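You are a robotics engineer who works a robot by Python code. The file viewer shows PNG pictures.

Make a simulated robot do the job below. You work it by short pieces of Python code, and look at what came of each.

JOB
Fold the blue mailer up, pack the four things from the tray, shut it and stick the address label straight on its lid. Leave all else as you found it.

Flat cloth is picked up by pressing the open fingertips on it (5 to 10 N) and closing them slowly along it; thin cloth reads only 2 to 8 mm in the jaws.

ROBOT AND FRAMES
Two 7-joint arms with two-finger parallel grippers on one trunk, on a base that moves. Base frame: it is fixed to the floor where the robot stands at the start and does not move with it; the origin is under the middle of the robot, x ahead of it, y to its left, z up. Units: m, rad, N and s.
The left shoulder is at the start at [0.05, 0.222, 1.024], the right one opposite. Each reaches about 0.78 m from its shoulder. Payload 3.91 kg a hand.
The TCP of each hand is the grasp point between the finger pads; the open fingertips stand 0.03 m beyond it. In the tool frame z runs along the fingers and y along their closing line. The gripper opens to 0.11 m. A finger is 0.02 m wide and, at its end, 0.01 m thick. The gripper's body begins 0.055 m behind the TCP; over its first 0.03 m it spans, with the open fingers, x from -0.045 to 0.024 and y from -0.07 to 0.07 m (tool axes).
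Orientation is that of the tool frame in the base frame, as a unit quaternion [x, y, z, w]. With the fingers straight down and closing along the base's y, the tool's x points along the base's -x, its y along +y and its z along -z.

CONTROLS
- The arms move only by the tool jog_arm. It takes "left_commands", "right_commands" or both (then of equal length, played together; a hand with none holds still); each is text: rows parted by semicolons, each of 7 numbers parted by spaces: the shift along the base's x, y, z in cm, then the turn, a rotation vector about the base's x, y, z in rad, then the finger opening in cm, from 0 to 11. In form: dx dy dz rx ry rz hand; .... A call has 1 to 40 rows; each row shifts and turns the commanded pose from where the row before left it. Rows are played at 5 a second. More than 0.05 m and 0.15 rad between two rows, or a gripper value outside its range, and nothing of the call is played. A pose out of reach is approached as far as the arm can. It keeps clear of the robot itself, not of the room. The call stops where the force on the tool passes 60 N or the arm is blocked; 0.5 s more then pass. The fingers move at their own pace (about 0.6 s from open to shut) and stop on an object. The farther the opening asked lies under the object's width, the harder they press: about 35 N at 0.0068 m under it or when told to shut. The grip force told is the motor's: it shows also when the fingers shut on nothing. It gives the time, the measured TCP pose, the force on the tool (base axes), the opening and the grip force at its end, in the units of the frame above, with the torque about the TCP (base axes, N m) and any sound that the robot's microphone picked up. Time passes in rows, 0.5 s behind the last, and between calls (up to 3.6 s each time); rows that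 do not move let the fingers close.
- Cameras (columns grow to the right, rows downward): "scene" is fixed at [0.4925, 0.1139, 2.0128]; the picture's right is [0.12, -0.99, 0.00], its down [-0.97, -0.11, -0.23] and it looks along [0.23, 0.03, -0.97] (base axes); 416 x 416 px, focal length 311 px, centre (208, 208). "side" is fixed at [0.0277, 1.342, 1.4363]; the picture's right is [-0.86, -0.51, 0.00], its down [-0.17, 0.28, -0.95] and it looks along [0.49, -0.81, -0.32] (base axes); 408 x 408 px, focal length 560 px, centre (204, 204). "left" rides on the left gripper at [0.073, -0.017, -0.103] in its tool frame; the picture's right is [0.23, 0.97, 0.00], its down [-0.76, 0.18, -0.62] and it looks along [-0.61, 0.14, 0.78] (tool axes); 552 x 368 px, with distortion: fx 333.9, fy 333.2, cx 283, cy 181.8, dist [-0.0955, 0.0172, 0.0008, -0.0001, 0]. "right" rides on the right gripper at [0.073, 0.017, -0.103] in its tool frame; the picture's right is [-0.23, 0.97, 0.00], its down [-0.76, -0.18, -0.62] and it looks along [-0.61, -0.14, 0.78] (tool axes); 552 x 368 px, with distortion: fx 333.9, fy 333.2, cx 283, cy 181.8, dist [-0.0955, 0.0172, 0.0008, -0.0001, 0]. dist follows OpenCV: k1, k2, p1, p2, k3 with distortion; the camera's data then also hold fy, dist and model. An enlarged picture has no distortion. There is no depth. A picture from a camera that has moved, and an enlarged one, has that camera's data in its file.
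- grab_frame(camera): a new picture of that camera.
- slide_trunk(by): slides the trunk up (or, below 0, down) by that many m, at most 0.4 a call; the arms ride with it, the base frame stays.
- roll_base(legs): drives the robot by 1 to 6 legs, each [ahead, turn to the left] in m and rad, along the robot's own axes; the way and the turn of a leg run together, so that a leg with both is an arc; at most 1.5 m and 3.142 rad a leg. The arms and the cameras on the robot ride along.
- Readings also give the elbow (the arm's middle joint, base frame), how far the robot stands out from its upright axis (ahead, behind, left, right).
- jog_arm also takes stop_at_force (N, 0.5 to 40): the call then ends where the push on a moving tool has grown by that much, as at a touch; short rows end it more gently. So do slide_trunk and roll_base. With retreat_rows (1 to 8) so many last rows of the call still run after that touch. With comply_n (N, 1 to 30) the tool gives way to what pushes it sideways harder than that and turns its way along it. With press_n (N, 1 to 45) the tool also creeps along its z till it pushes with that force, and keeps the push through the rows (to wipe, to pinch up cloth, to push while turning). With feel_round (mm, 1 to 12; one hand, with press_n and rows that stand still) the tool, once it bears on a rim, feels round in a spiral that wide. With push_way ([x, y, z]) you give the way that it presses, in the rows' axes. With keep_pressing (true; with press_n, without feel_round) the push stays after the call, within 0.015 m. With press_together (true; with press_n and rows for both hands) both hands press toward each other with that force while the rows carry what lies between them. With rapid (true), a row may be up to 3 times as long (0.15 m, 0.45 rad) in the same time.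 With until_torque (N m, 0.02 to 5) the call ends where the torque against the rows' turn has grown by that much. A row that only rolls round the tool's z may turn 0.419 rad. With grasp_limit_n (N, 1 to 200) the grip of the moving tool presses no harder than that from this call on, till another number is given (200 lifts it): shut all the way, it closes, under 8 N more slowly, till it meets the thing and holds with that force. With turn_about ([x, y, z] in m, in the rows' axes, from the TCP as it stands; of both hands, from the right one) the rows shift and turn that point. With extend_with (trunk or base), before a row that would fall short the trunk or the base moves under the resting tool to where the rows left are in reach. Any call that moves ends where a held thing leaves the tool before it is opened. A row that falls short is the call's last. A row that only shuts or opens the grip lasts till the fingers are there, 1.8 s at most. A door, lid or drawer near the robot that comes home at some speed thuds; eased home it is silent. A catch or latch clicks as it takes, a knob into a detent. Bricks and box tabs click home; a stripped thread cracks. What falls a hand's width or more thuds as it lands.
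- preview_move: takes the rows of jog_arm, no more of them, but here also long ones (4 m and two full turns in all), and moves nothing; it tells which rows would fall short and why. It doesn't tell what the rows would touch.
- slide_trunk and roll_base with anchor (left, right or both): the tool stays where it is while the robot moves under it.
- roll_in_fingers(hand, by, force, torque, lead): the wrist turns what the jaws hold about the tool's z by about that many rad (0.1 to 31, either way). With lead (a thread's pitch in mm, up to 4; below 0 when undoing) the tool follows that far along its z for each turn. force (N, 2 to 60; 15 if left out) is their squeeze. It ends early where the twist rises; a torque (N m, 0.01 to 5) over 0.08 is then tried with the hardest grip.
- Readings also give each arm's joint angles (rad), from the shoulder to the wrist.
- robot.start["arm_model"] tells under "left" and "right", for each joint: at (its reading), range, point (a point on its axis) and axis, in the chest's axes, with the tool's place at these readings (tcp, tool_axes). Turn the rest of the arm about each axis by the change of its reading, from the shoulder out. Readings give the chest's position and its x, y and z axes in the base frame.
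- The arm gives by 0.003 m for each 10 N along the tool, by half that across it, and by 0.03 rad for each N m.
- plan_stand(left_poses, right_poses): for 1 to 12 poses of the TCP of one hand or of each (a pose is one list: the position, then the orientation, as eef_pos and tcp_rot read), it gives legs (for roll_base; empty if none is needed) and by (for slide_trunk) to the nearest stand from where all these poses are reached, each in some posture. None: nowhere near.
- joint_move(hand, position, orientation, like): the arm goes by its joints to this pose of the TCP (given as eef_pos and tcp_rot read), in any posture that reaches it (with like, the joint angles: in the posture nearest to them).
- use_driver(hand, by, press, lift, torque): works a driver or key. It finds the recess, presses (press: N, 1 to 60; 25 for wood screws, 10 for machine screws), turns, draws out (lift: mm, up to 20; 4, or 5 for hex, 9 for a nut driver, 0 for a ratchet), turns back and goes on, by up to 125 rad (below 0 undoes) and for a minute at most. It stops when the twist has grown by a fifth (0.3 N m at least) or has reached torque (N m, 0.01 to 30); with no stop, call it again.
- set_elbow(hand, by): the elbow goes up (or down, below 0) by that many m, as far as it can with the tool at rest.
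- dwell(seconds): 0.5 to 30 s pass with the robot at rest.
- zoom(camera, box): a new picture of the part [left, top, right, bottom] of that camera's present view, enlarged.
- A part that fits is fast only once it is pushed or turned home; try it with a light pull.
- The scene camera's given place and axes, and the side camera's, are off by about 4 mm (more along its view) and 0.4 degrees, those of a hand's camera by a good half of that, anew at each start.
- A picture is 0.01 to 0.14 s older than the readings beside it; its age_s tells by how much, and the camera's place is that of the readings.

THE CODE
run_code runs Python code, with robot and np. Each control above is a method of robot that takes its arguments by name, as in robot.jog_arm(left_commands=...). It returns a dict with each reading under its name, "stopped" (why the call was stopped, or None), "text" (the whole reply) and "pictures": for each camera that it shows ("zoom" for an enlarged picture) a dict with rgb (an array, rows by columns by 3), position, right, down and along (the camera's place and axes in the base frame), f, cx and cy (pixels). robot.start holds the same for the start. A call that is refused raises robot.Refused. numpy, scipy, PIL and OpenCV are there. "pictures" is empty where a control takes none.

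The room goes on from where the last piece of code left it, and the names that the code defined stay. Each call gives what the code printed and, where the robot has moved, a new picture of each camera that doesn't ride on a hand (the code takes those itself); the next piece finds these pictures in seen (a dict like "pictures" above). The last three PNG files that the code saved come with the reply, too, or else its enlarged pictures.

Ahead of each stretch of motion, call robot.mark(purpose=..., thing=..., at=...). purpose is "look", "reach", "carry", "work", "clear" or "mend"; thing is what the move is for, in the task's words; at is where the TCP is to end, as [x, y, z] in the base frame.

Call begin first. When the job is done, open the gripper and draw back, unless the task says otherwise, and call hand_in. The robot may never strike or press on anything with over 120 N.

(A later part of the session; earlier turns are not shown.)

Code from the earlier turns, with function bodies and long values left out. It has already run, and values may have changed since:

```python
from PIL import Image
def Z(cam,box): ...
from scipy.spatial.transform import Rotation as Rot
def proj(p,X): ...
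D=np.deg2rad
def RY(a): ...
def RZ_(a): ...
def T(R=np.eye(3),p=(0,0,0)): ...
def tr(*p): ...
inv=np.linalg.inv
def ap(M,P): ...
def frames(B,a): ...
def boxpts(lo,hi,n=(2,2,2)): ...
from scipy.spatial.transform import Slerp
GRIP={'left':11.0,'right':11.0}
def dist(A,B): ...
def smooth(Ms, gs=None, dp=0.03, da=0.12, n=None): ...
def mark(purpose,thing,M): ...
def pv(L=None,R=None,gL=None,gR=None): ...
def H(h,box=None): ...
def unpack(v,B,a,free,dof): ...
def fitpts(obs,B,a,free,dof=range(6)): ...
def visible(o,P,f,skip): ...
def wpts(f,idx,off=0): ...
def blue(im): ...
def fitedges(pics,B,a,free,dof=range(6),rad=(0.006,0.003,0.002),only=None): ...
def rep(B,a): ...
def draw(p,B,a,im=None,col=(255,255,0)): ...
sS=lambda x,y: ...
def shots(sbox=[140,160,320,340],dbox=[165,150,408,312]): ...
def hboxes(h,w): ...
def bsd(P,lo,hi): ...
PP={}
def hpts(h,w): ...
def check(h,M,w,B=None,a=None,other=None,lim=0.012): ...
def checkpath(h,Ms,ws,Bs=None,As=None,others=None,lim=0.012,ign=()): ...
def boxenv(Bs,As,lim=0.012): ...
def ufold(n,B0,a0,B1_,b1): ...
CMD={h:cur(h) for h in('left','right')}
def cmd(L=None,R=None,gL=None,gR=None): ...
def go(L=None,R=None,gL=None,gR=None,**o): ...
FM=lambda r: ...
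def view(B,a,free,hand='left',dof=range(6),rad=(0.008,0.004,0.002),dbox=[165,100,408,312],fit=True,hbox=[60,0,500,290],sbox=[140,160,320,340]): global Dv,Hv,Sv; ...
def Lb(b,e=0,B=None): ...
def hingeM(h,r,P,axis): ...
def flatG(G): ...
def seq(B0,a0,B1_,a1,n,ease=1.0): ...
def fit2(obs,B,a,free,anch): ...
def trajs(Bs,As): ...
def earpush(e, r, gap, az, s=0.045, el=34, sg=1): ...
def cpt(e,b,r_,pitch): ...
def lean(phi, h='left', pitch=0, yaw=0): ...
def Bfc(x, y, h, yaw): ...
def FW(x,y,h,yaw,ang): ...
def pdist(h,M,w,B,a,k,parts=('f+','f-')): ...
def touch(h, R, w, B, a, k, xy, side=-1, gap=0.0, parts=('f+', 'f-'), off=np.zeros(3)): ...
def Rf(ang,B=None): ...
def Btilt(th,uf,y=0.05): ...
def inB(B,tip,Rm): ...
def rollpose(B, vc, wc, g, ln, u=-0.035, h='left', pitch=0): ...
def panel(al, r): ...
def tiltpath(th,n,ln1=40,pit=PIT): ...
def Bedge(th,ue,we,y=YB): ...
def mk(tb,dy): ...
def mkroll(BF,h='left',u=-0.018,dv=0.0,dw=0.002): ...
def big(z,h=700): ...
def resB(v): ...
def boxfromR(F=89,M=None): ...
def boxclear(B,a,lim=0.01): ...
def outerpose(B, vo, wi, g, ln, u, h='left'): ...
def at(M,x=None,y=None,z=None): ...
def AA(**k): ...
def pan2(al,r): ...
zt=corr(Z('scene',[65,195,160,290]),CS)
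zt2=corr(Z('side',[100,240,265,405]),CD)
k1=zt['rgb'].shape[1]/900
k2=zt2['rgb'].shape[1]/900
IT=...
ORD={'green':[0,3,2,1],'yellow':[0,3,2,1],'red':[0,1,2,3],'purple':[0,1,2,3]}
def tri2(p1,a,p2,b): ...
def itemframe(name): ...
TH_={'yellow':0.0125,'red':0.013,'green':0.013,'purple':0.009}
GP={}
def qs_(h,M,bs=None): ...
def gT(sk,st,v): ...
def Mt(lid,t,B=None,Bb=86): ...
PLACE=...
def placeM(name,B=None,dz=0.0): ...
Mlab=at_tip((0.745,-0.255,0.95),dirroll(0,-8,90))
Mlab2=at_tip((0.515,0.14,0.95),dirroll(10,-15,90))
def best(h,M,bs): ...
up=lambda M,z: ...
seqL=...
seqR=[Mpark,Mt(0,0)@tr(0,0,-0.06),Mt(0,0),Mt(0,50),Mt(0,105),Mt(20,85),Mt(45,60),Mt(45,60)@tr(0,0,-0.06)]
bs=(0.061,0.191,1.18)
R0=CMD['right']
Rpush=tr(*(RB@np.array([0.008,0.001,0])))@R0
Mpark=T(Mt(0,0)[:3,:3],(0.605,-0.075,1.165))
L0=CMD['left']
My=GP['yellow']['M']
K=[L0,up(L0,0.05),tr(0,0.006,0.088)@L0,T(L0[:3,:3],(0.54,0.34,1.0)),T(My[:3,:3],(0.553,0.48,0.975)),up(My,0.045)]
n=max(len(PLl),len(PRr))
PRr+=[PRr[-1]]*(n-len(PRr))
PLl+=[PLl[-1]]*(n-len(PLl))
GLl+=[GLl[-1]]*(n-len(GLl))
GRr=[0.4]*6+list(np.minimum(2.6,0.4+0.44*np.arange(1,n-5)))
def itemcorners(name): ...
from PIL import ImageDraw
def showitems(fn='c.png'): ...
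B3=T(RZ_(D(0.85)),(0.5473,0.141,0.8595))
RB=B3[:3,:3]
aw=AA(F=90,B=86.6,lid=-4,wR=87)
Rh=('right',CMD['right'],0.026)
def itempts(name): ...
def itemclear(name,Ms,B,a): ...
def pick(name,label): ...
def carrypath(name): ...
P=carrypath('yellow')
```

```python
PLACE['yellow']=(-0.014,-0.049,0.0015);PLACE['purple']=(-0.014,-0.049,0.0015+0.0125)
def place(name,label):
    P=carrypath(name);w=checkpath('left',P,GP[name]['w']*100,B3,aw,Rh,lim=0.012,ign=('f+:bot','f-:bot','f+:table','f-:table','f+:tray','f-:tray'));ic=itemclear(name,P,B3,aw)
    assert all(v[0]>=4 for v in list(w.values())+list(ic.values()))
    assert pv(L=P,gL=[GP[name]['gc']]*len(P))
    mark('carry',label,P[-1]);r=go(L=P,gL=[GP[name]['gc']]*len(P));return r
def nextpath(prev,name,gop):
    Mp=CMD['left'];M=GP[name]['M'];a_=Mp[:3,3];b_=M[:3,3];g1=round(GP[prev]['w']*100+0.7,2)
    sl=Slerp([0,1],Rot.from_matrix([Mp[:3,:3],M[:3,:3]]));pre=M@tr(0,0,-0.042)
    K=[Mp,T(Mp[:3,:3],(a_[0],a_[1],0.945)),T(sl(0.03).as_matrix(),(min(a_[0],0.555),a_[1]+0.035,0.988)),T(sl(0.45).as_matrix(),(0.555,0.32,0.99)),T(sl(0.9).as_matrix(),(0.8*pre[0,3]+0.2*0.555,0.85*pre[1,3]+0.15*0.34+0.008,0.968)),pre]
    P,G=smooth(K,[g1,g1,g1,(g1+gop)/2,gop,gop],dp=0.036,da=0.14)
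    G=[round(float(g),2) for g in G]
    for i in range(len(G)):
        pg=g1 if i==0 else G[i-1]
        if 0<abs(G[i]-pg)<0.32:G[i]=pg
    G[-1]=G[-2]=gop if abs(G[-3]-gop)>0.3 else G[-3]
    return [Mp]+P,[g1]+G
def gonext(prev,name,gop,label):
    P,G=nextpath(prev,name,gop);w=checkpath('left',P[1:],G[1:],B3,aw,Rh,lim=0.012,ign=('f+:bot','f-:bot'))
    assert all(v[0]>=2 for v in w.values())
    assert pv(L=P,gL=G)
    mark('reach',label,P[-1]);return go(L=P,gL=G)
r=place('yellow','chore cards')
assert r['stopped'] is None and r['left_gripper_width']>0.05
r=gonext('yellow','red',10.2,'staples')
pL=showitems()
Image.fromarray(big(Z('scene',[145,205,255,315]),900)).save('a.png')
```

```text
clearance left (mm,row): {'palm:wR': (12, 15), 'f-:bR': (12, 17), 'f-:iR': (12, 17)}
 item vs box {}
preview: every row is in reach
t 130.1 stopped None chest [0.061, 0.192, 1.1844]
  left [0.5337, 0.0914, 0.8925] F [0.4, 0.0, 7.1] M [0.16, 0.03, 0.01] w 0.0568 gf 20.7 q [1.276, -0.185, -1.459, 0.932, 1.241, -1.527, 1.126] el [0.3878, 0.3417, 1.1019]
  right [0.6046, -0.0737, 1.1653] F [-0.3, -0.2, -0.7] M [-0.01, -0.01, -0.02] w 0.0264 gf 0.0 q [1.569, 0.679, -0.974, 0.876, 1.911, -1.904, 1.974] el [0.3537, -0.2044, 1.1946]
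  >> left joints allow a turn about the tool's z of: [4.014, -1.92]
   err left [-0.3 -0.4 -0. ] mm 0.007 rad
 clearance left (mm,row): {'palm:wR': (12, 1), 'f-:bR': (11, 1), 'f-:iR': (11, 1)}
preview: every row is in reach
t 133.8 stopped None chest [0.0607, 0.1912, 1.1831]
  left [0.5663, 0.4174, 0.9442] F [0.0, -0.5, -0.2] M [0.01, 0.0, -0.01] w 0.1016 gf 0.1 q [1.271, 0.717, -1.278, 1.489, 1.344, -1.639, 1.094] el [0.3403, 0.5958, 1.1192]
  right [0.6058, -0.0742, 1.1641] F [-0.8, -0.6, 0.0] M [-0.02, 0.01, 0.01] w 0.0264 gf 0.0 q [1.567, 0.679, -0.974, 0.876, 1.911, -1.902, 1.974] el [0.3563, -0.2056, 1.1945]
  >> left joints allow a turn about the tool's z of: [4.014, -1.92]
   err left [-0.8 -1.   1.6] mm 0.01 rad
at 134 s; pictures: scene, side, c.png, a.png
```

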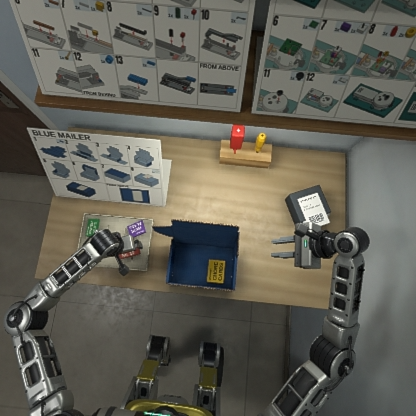

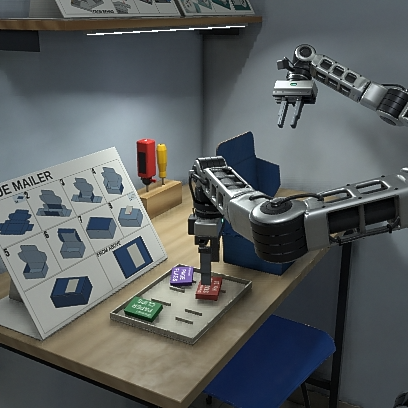

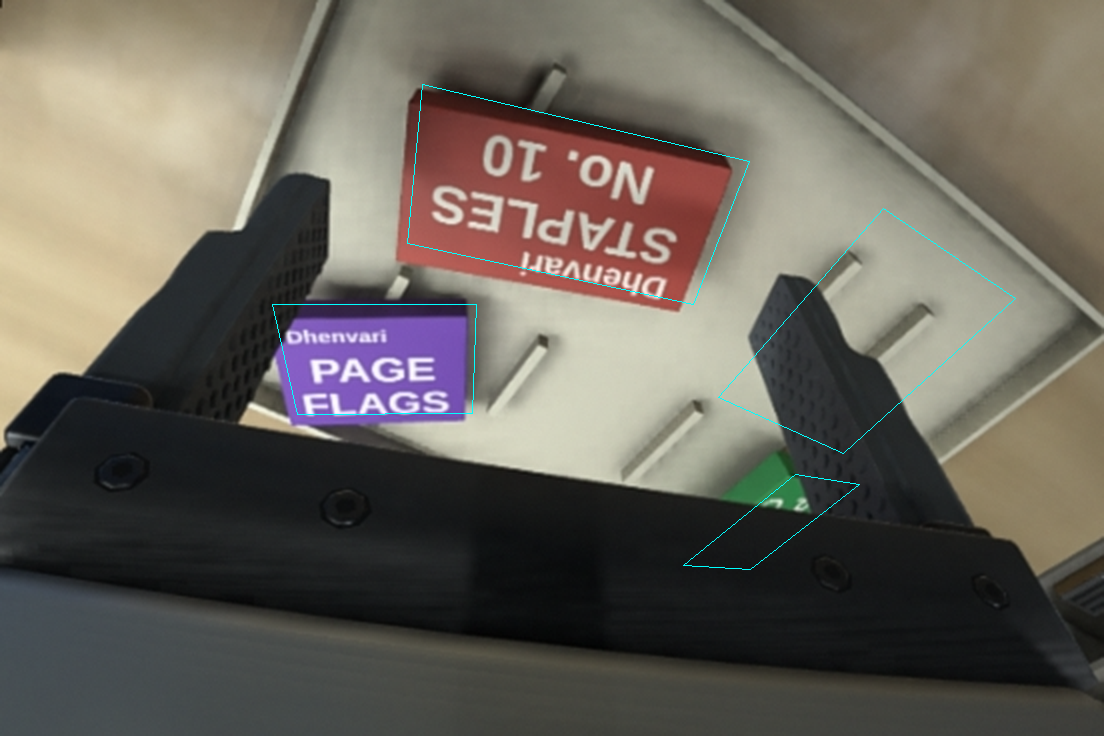

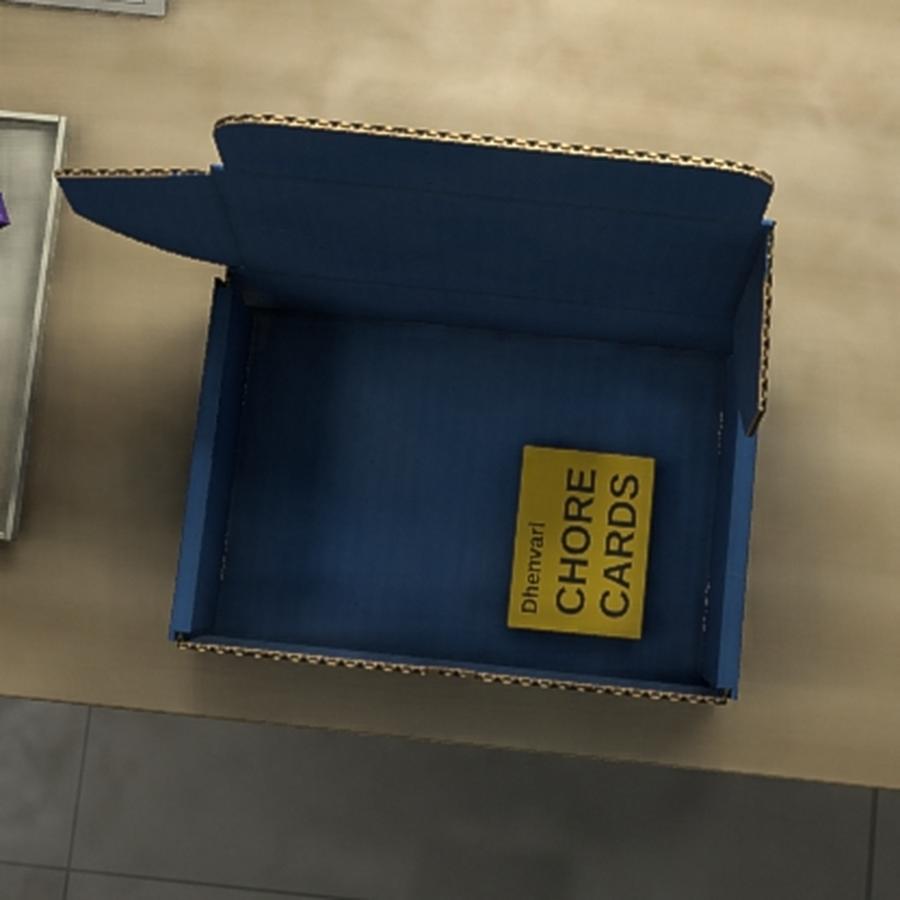

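```python
PLACE['red']=(0.028,0.041,0.0022);PLACE['green']=(-0.027,0.045,0.0022)
r=pick('red','staples')
assert abs(r['left_gripper_width']-0.084)<0.004 and r['left_finger_force']>8
r=place('red','staples')
assert r['stopped'] is None and r['left_gripper_width']>0.075
r=gonext('red','green',7.9,'paper clips')
pL=showitems()
Image.fromarray(big(Z('scene',[145,205,255,315]),900)).save('a.png')
Image.fromarray(big(Z('side',[100,250,200,350]),900)).save('b.png')
```

```text
t 135.2 stopped None chest [0.0607, 0.1912, 1.1831]
  left [0.5687, 0.4148, 0.9005] F [0.2, -0.3, -0.7] M [0.03, -0.01, 0.02] w 0.0838 gf 17.7 q [1.196, 0.698, -1.3, 1.447, 1.29, -1.557, 1.073] el [0.335, 0.5904, 1.1024]
  right [0.6058, -0.0741, 1.1643] F [0.0, 1.1, 0.3] M [-0.04, -0.01, -0.01] w 0.0264 gf 0.1 q [1.567, 0.679, -0.974, 0.876, 1.911, -1.904, 1.974] el [0.3561, -0.2022, 1.1945]
  >> left_mean force: [-0.29, 0.12, 0.14]
  >> right_mean force: [-0.11, -0.17, -0.01]
  >> left joints allow a turn about the tool's z of: [4.014, -1.92]
   err left [ 1.6 -3.6 -0.1] mm 0.006 rad
 clearance left (mm,row): {'motor:lid': (6, 12), 'f+:bL': (7, 12), 'f+:iL': (7, 12), 'f+:eBL': (12, 12)}
 item vs box {}
preview: every row is in reach
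t 137.9 stopped None chest [0.0617, 0.1912, 1.1801]
  left [0.5745, 0.1813, 0.8943] F [-0.2, -0.7, -1.5] M [0.05, -0.02, 0.03] w 0.0838 gf 16.9 q [1.272, 0.049, -1.401, 1.04, 1.248, -1.55, 0.988] el [0.3968, 0.4095, 1.0976]
  right [0.6059, -0.074, 1.1643] F [0.3, 0.1, 0.2] M [-0.02, -0.01, 0.0] w 0.0264 gf 0.0 q [1.573, 0.677, -0.974, 0.871, 1.909, -1.906, 1.974] el [0.3523, -0.2019, 1.1945]
  >> left joints allow a turn about the tool's z of: [4.014, -2.094]
   err left [-0.2 -1.1  1.1] mm 0.012 rad
 clearance left (mm,row): {'motor:lid': (11, 1), 'f+:eBL': (9, 1), 'f+:bL': (5, 2), 'f+:iL': (5, 2), 'f+:oL': (12, 2)}
preview: every row is in reach
t 142.0 stopped None chest [0.0609, 0.1914, 1.1849]
  left [0.6351, 0.5808, 0.9384] F [-0.4, 0.5, 1.0] M [0.03, 0.01, -0.01] w 0.0806 gf 0.0 q [1.323, 0.656, -1.138, 0.559, 1.546, -1.592, -1.656] el [0.3521, 0.5821, 1.1312]
  right [0.6057, -0.0741, 1.1642] F [0.4, 0.2, 0.7] M [0.0, -0.04, 0.0] w 0.0264 gf 0.1 q [1.564, 0.681, -0.974, 0.88, 1.911, -1.901, 1.974] el [0.3511, -0.2069, 1.197]
  >> left joints allow a turn about the tool's z of: [1.222, -4.538]
   err left [-0.7  0.2 -0.8] mm 0.008 rad
at 142 s; pictures: scene, side, c.png, a.png, b.png
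```

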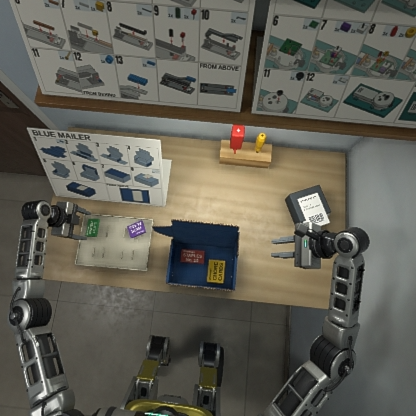

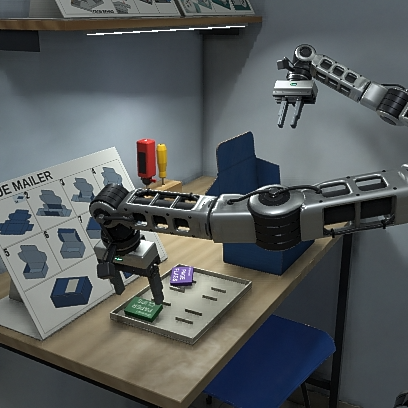

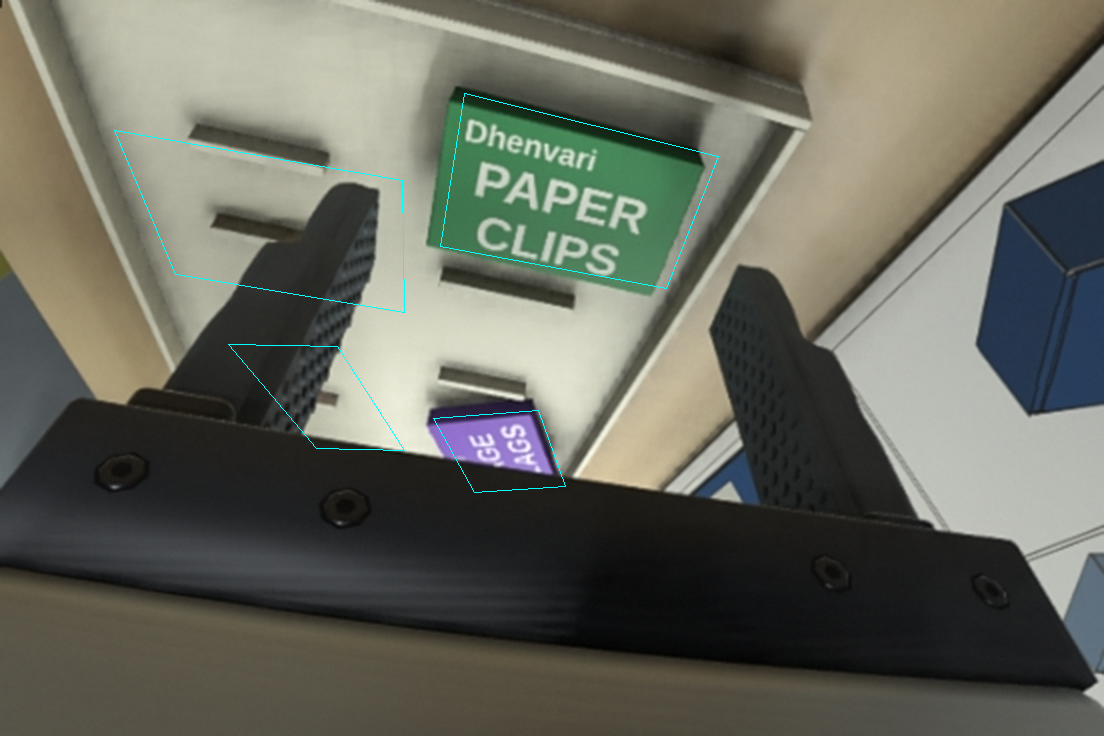

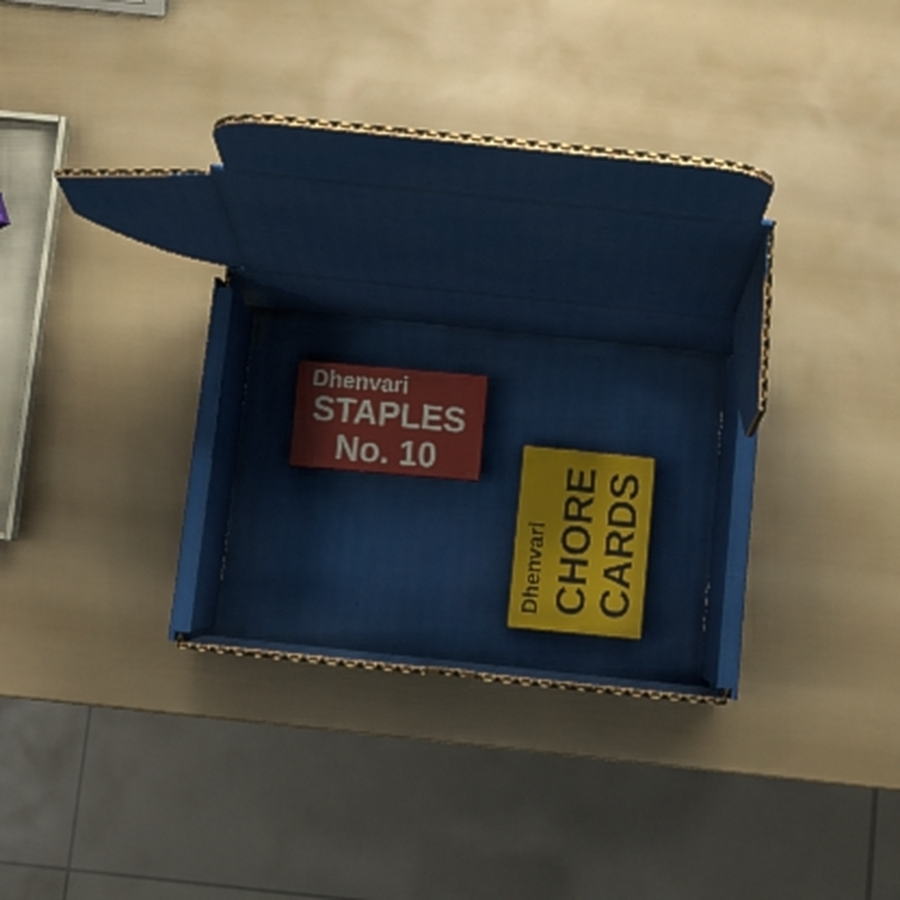

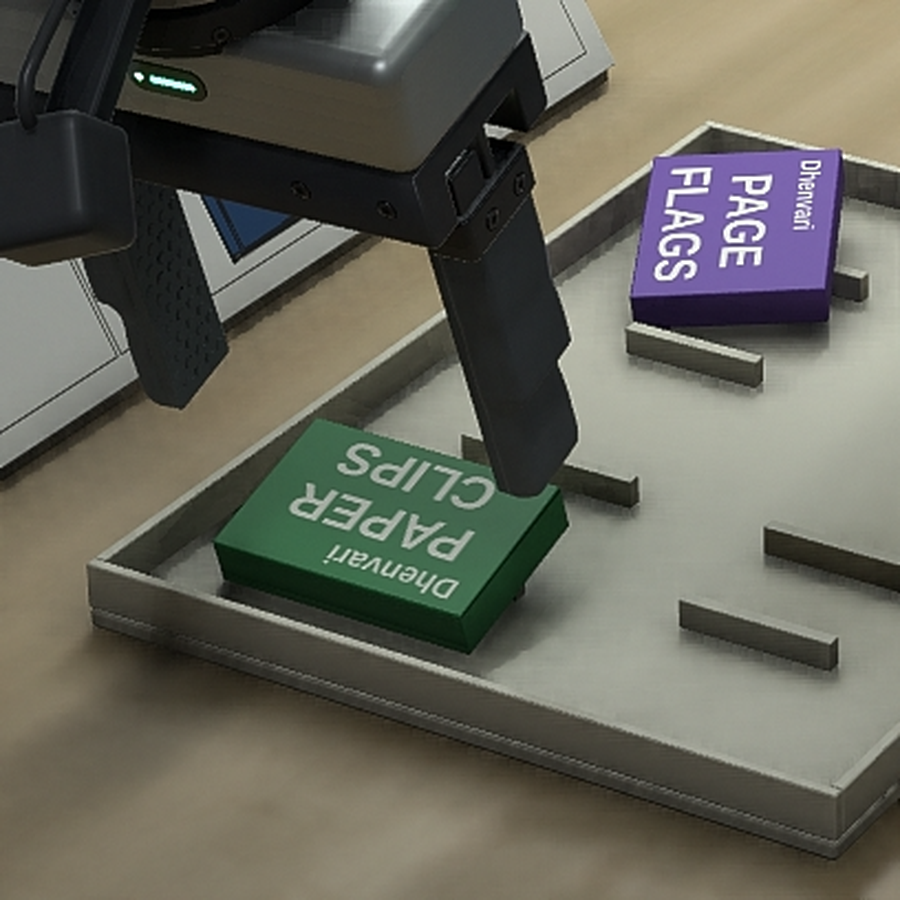

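```python
GRIP['left']=7.6;PLACE['green']=(-0.027,0.045,0.0015)
r=pick('green','paper clips')
assert abs(r['left_gripper_width']-0.065)<0.004 and r['left_finger_force']>8
r=place('green','paper clips')
assert r['stopped'] is None and r['left_gripper_width']>0.058
GP['purple']['M']=tr(-0.0015,0.003,0)@GP['purple']['M']
r=gonext('green','purple',5.8,'page flags')
pL=showitems()
Image.fromarray(big(Z('scene',[145,205,255,315]),900)).save('a.png')
Image.fromarray(big(Z('side',[150,230,230,310]),900)).save('b.png')
```

```text
t 143.8 stopped None chest [0.061, 0.1914, 1.1849]
  left [0.6358, 0.5666, 0.8975] F [0.0, -0.4, 0.7] M [-0.03, 0.04, -0.02] w 0.0653 gf 21.3 q [1.253, 0.616, -1.131, 0.538, 1.531, -1.515, -1.662] el [0.3531, 0.5705, 1.1126]
  right [0.6058, -0.0739, 1.1642] F [-0.1, -0.2, -0.1] M [0.03, -0.01, 0.03] w 0.0264 gf 0.0 q [1.564, 0.681, -0.974, 0.88, 1.911, -1.901, 1.974] el [0.3511, -0.2069, 1.197]
  >> left_mean force: [0.61, 0.08, 0.09]
  >> right_mean force: [0.17, -0.19, -0.3]
  >> left joints allow a turn about the tool's z of: [1.222, -4.538]
   err left [-0.3 -1.  -1.8] mm 0.011 rad
 clearance left (mm,row): {}
 item vs box {}
preview: every row is in reach
t 147.5 stopped None chest [0.0606, 0.1915, 1.1829]
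  left [0.5177, 0.1823, 0.893] F [-0.1, -1.0, 3.1] M [0.1, -0.04, 0.02] w 0.0653 gf 21.4 q [1.229, 0.164, -1.426, 1.37, 1.229, -1.58, 1.192] el [0.3911, 0.445, 1.0894]
  right [0.6054, -0.074, 1.1645] F [-0.3, 0.5, 0.8] M [0.03, -0.01, -0.03] w 0.0264 gf 0.0 q [1.569, 0.679, -0.974, 0.876, 1.911, -1.904, 1.974] el [0.3526, -0.2057, 1.1947]
  >> left joints allow a turn about the tool's z of: [4.189, -2.094]
   err left [-1.9 -3.3  0.5] mm 0.007 rad
 clearance left (mm,row): {'f+:bL': (11, 2), 'f+:iL': (11, 2)}
preview: every row is in reach
t 150.6 stopped None chest [0.0612, 0.1914, 1.1832]
  left [0.6448, 0.4138, 0.9429] F [0.0, 0.2, -0.9] M [-0.01, -0.08, -0.01] w 0.0602 gf 0.2 q [1.332, 0.517, -1.265, 0.977, 1.442, -1.531, -0.663] el [0.3716, 0.5432, 1.1244]
  right [0.6057, -0.0739, 1.1643] F [-0.2, 0.3, -0.6] M [-0.01, 0.0, 0.01] w 0.0264 gf 0.0 q [1.566, 0.681, -0.974, 0.88, 1.911, -1.901, 1.974] el [0.3536, -0.2018, 1.1956]
  >> left joints allow a turn about the tool's z of: [2.269, -3.665]
   err left [-0.8  1.3 -0.6] mm 0.006 rad
at 151 s; pictures: scene, side, c.png, a.png, b.png
```

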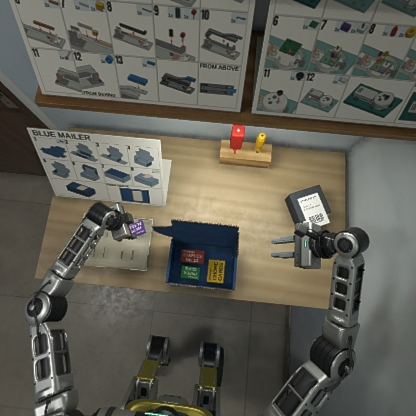

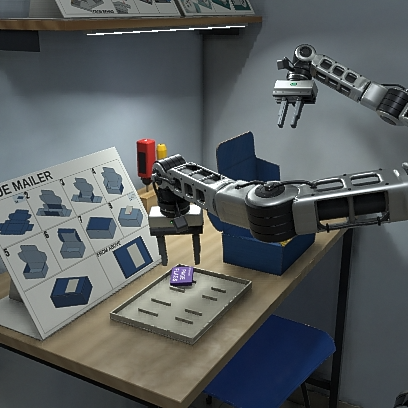

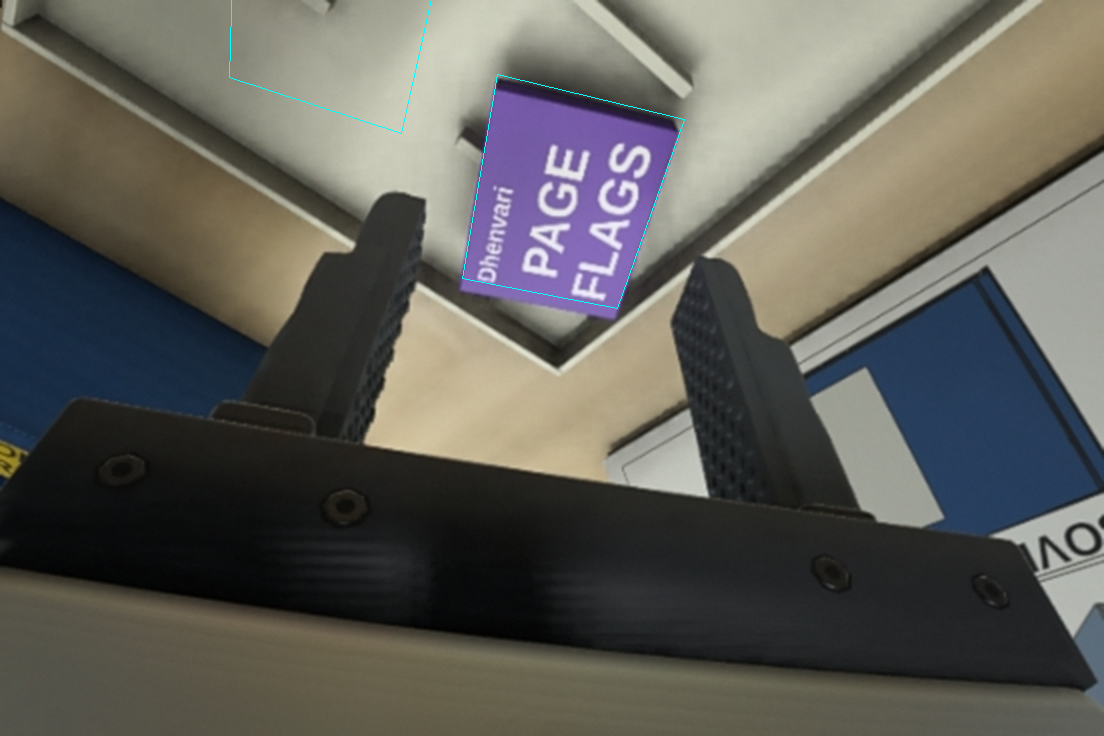

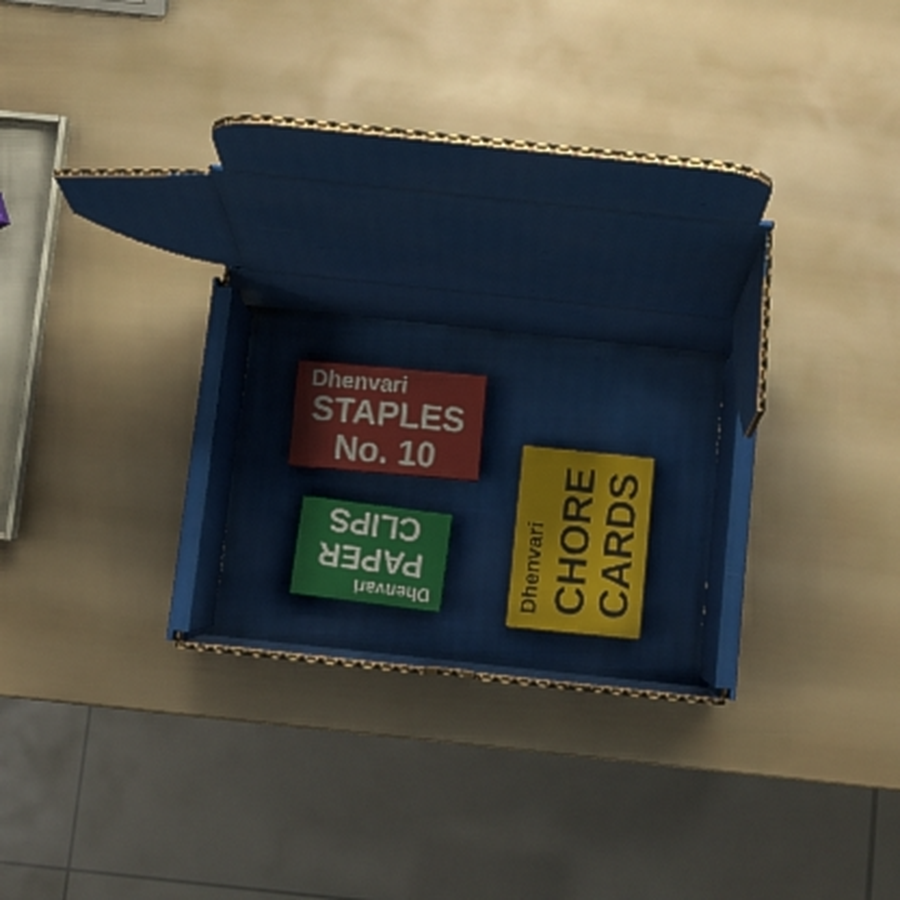

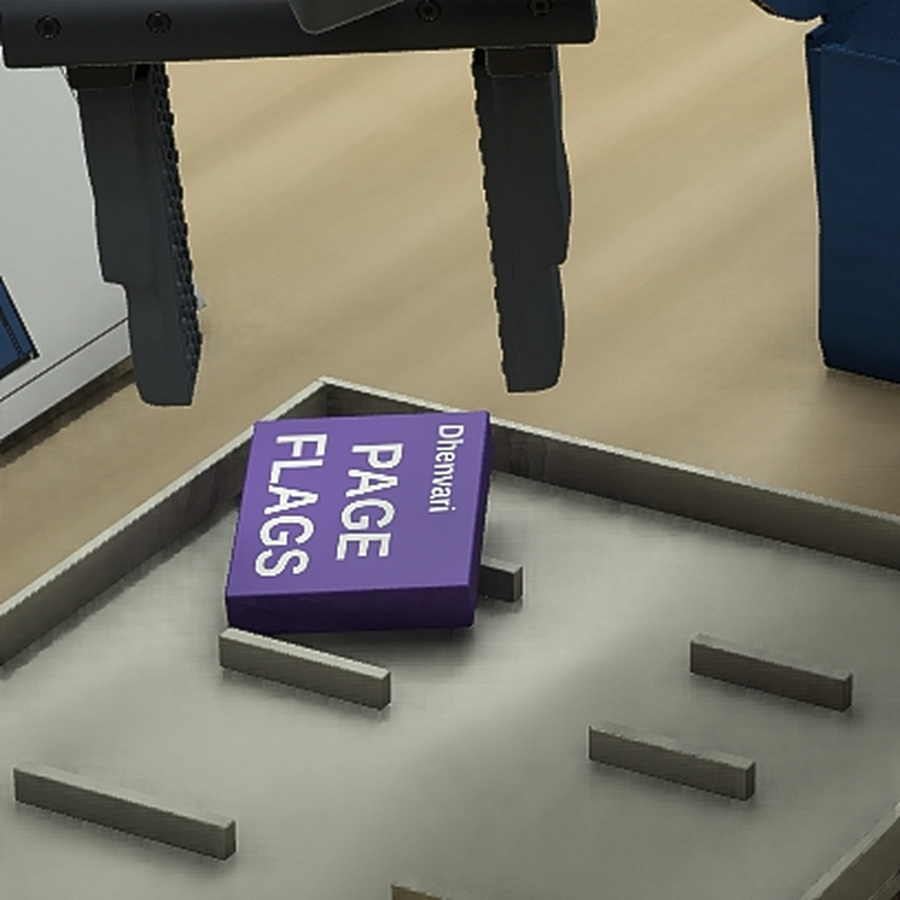

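```python
GRIP['left']=5.7
def carrypath(name):
    M=GP[name]['M'];Mp=placeM(name,dz=-0.0005);a_=M[:3,3];b_=Mp[:3,3]
    sl=Slerp([0,1],Rot.from_matrix([M[:3,:3],Mp[:3,:3]]))
    K=[M,T(sl(0.0).as_matrix(),a_+(0,0.003,0.026)),T(sl(0.2).as_matrix(),(0.605,0.395,0.97)),T(sl(0.55).as_matrix(),(0.55,0.325,0.992)),T(sl(1).as_matrix(),(b_[0],b_[1]+0.045,0.99)),T(Mp[:3,:3],(b_[0],b_[1]+0.004,0.962)),up(Mp,0.02),Mp]
    P=smooth(K,dp=0.036,da=0.14);return P[:-1]+[up(Mp,0.006),Mp]
P=carrypath('purple');w=checkpath('left',P,4.8,B3,aw,Rh,lim=0.02);ic=itemclear('purple',P,B3,aw)
assert all(v[0]>=6 for k,v in w.items() if 'tray' not in k)
r=pick('purple','page flags')
assert abs(r['left_gripper_width']-0.048)<0.004 and r['left_finger_force']>8
r=place('purple','page flags')
pL=showitems()
```

```text
clearance left (mm,row): {'f+:tray': (9, 1), 'palm:wR': (12, 13), 'wrist:wR': (12, 14), 'f+:bot': (14, 15), 'f-:bot': (14, 15), 'f-:bR': (20, 14), 'f-:iR': (20, 14), 'f+:table': (17, 15)}
 item vs box {}
t 152.1 stopped None chest [0.0613, 0.1913, 1.1831]
  left [0.6437, 0.4076, 0.901] F [0.3, 0.0, 0.7] M [0.0, -0.03, -0.02] w 0.0469 gf 20.6 q [1.264, 0.483, -1.272, 0.932, 1.41, -1.456, -0.682] el [0.3738, 0.5389, 1.1069]
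  right [0.6058, -0.0739, 1.1642] F [-0.1, -1.2, -0.3] M [-0.01, 0.03, 0.01] w 0.0264 gf 0.0 q [1.566, 0.681, -0.974, 0.88, 1.911, -1.901, 1.974] el [0.3536, -0.2018, 1.1956]
  >> left_mean force: [0.21, 0.34, -0.12]
  >> right_mean force: [-0.11, -0.11, 0.29]
  >> left joints allow a turn about the tool's z of: [2.269, -3.665]
   err left [-2.5  1.8 -1. ] mm 0.006 rad
 clearance left (mm,row): {'palm:wR': (12, 13)}
 item vs box {}
preview: every row is in reach
t 155.5 stopped None chest [0.0605, 0.192, 1.1805]
  left [0.5347, 0.0908, 0.907] F [1.0, 1.1, 3.0] M [0.1, -0.11, 0.0] w 0.0468 gf 19.8 q [1.299, -0.182, -1.44, 0.944, 1.253, -1.553, 1.121] el [0.3902, 0.3413, 1.1088]
  right [0.6053, -0.0738, 1.1646] F [-0.3, -0.3, 0.1] M [0.04, -0.03, 0.01] w 0.0264 gf 0.0 q [1.571, 0.677, -0.974, 0.874, 1.911, -1.906, 1.976] el [0.3564, -0.2044, 1.195]
  >> left joints allow a turn about the tool's z of: [4.014, -1.92]
   err left [ 0.7 -1.   2. ] mm 0.005 rad
at 155 s; pictures: scene, side, c.png
```

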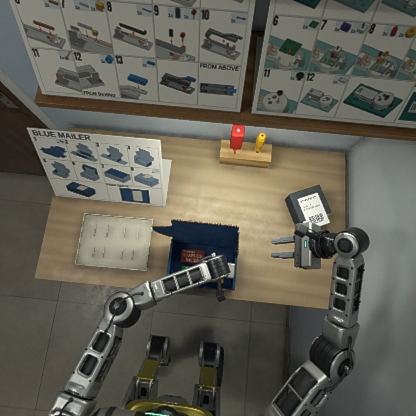

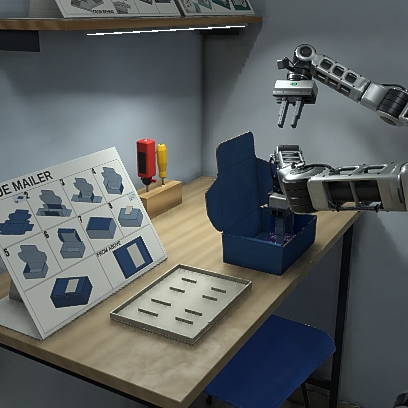

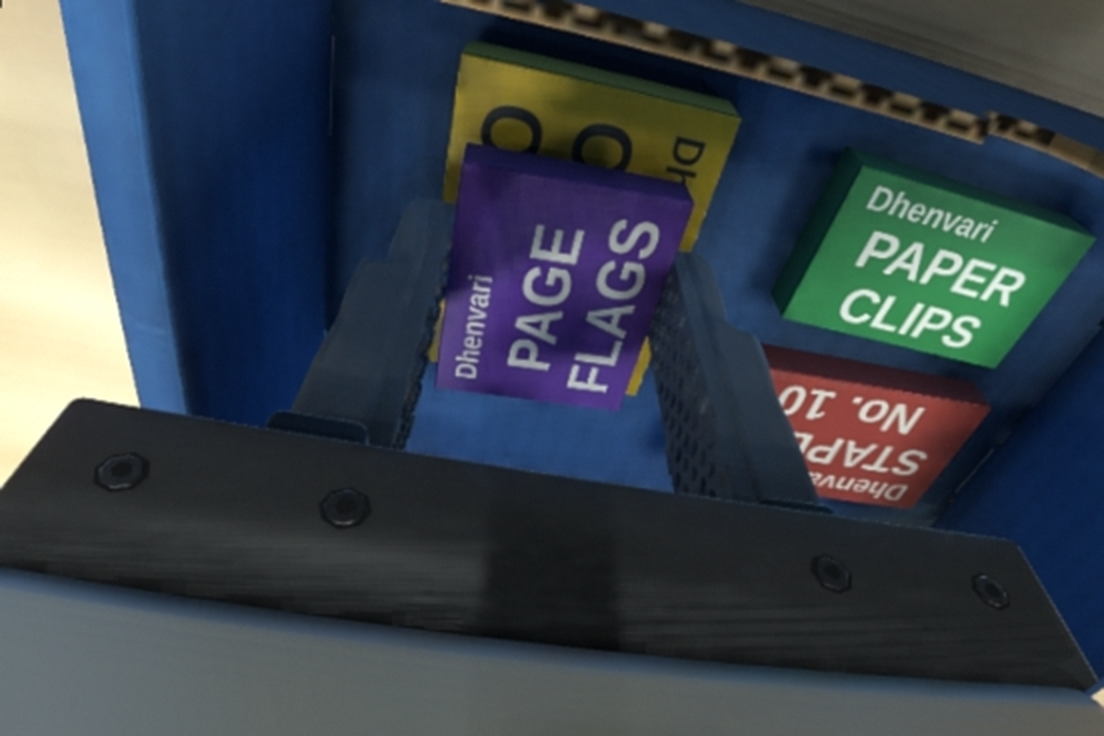

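```python
GT=gT(38,0.038,0.0)
def Mt(lid,t,B=None,Bb=86.6):return frames(B3 if B is None else B,AA(B=Bb,lid=lid,tuck=t))['tuck']@GT
Mg=Mt(-4,0)
# left hand: out of the box and behind the left wing
L0=CMD['left']
ew=[0,12,26,42,58,74,90,106,122,138,154,166,177]
AW=[AA(F=90,B=np.interp(e,[0,12,80,120],[86.6,90,90,85]),lid=np.interp(e,[0,12,80,120],[-4,-7,-7,-3.5]),wL=e,wR=87) for e in ew]
lnb=[np.interp(e,[0,60,177],[27,26,22]) for e in ew];ptb=[np.interp(e,[0,30,110,177],[0,-3,-20,-25]) for e in ew]
PW=[touch('left',RB@RY(D(p))@lean(l),0.004,B3,a,'wL',(0.072,np.interp(e,[0,45,90,177],[0.062,0.052,0.047,0.046]))) for a,e,l,p in zip(AW,ew,lnb,ptb)]
for M in PW:print(ap(inv(B3),ap(M,(0,0,0.03))))
checkpath('left',PW,0.4,B3,AW,('right',Mg,0.003),ign=('f+:wL','f-:wL'),lim=0.02)
K=[L0,up(L0,0.035),inB(B3,(-0.014,-0.025,0.092),lean(2)),inB(B3,(-0.005,0.08,0.118),lean(10)),inB(B3,(0.025,0.17,0.135),lean(19)),inB(B3,(0.075,0.203,0.142),lean(25)),inB(B3,(0.114,0.195,0.144),lean(27)),inB(B3,(0.118,0.172,0.145),lean(27))]
P1,G1=smooth(K,[5.5,5.5,5.5,3,0.4,0.4,0.4,0.4],dp=0.036,da=0.14);G1=[round(float(x),2) for x in G1]
P1=[L0]+P1;G1=[5.5]+G1;print(len(P1),G1)
pre=Mg@tr(0,0,-0.06)
PRr=smooth([CMD['right'],T(Mg[:3,:3],(0.64,0.01,1.19)),pre,Mg],dp=0.035)
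PRr=[CMD['right']]*(len(P1)-len(PRr)-1)+PRr+[Mg];GRr=[2.6]*(len(PRr)-1)+[0];print(len(PRr))
checkpath('left',P1[1:],G1[1:],B3,aw,[('right',M,0.026) for M in PRr[1:]],lim=0.02)
checkpath('right',PRr[:-1],2.6,B3,aw,lim=0.02)
print(pv(L=P1+PW,R=PRr+[Mg]*len(PW),gL=G1+[0.4]*len(PW),gR=GRr+[0]*len(PW)))
TK=[(86.6,-4,0),(89,-1,6),(91,3,14),(91,5,22),(91,5,31),(91,5,40),(91,5,48),(91,5,56),(91,5,64),(91,5,72),(91,5,80),(91,6,88),(91,7,95),(91,9,100),(91,15,95),(91,22,88),(91,29,80),(91,36,72),(91,43,64)]
PT=[Mt(l,t,Bb=b) for b,l,t in TK[1:]];AT=[AA(F=90,B=b,lid=l,tuck=t,wL=88,wR=88) for b,l,t in TK[1:]]
print([np.round(dist(a_,b_),3).tolist() for a_,b_ in zip([Mg]+PT[:-1],PT)])
checkpath('right',PT,0.3,B3,AT,lim=0.02,ign=('f+:tuck','f-:tuck'))
print([best('right',M,(0.061,0.191,1.18)) for M in PT[::3]+[PT[-1]]])
```

```text
[0.1042 0.1667 0.1426]
[0.0867 0.1662 0.1445]
[0.0725 0.1622 0.1462]
[0.0593 0.1543 0.1478]
[0.0484 0.1446 0.1492]
[0.0401 0.1316 0.1502]
[0.0382 0.1167 0.1509]
[0.0403 0.1032 0.1514]
[0.0458 0.0898 0.1512]
[0.0514 0.0783 0.1504]
[0.0622 0.0674 0.1487]
[0.071  0.0622 0.1474]
[0.0774 0.0594 0.1465]
 clearance left (mm,row): {'f+:lid': (2, 13), 'f-:lid': (5, 13), 'motor:tuck': (19, 13)}
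13 [5.5, 5.5, 5.5, 5.01, 4.23, 3.45, 2.62, 1.71, 0.8, 0.4, 0.4, 0.4, 0.4]
13
 clearance left (mm,row): {'palm:wR': (12, 1), 'wrist:wR': (13, 1), 'f-:bR': (18, 1), 'f-:iR': (18, 1), 'f-:wL': (14, 12), 'f+:wL': (19, 12)}
 clearance right (mm,row): {'f+:tuck': (11, 12), 'f-:tuck': (11, 11), 'motor:tuck': (17, 12)}
preview: every row is in reach
True
[[0.029, 0.199], [0.033, 0.244], [0.016, 0.175], [0.01, 0.157], [0.01, 0.157], [0.009, 0.14], [0.009, 0.14], [0.009, 0.14], [0.009, 0.14], [0.009, 0.14], [0.01, 0.157], [0.009, 0.14], [0.008, 0.122], [0.015, 0.017], [0.018, 0.0], [0.018, 0.017], [0.017, 0.017], [0.017, 0.017]]
 clearance right (mm,row): {'motor:tuck': (17, 1), 'motor:wR': (18, 13)}
['6:0.70(q4 1.1,psi 90)', '4:0.63(q4 1.9,psi 60)', '4:0.35(q4 2.2,psi 15)', '4:0.31(q4 2.2,psi 0)', '4:0.47(q4 2.0,psi 15)', '4:0.35(q4 2.2,psi 0)', '4:0.30(q4 2.2,psi 0)']
at 155 s; pictures: scene, side
```

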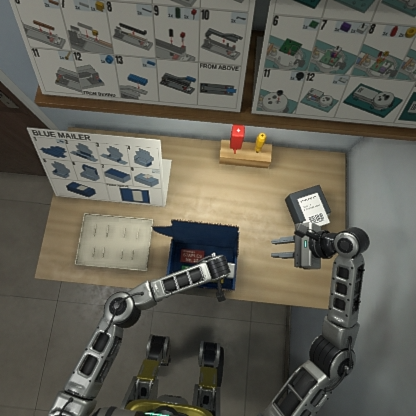

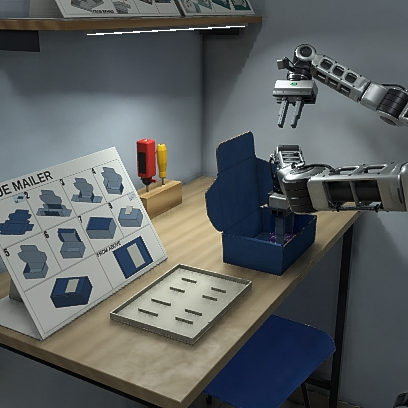

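```python
mark('reach','blue mailer: left wing and tuck flap',P1[-1])
r=go(L=P1+[P1[-1]],R=PRr+[Mg],gL=G1+[0.4],gR=GRr+[0],grasp_limit_n=200)
assert r['stopped'] is None and 0.0012<r['right_gripper_width']<0.005
mark('work','blue mailer: left wing',PW[-1])
r=go(L=PW,gL=[0.4]*len(PW))
Bv,av=view(B3@tr(0,0,0.0015),AW[-1],['B','wL','lid','tuck'],hand='left',rad=(0.005,0.003,0.002),dbox=[160,110,378,328],sbox=[120,160,300,340],hbox=[0,0,552,368])
```

```text
t 159.4 stopped None chest [0.0614, 0.1909, 1.1817]
  left [0.6612, 0.3279, 1.0311] F [-0.4, 0.2, 0.1] M [-0.02, -0.02, 0.01] w 0.0037 gf 0.2 q [1.407, 0.365, -1.061, 0.838, 1.581, -1.597, 0.452] el [0.3936, 0.5025, 1.1439]
  right [0.6555, 0.1244, 1.1415] F [1.0, -4.7, 11.3] M [-0.13, 0.01, 0.09] w 0.0021 gf 35.0 q [1.642, 0.164, -1.093, 0.529, 1.841, -1.714, 2.073] el [0.4055, -0.0616, 1.2122]
  >> left joints allow a turn about the tool's z of: [3.316, -2.443]
  >> right joints allow a turn about the tool's z of: [0.873, -5.061]
   err left [-1.3 -0.4 -0.1] mm 0.006 rad
   err right [3.1 0.3 4.7] mm 0.01 rad
t 162.4 stopped None chest [0.0603, 0.1915, 1.1851]
  left [0.6093, 0.2118, 1.0295] F [-6.6, 1.2, 0.0] M [-0.01, 0.13, -0.02] w 0.0037 gf 0.1 q [1.286, 0.408, -1.157, 1.553, 1.14, -1.304, 0.972] el [0.3801, 0.5148, 1.1143]
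  right [0.6552, 0.1272, 1.142] F [4.3, -2.9, 10.9] M [-0.05, -0.21, 0.14] w 0.0021 gf 34.8 q [1.634, 0.168, -1.094, 0.541, 1.84, -1.702, 2.07] el [0.406, -0.065, 1.2125]
  >> left joints allow a turn about the tool's z of: [4.014, -2.618]
   err left [-2.6 -0.8 -1.7] mm 0.012 rad
edges [217, 244, 44] med mm 0.31
box [0.5495 0.1419 0.8614] rpy [0.4  0.97 1.73] {'F': 90.0, 'B': 83.8, 'lid': 0.3, 'tuck': 3.9, 'eFL': 90.0, 'eFR': 90.0, 'eBL': 90.0, 'eBR': 90.0, 'wL': 174.3, 'wR': 87.0, 'oL': 90.0, 'oR': 90.0, 'bL': 90.0, 'bR': 90.0, 'iL': 90.0, 'iR': 90.0}
at 162 s; pictures: scene, side, a.png, b.png
```

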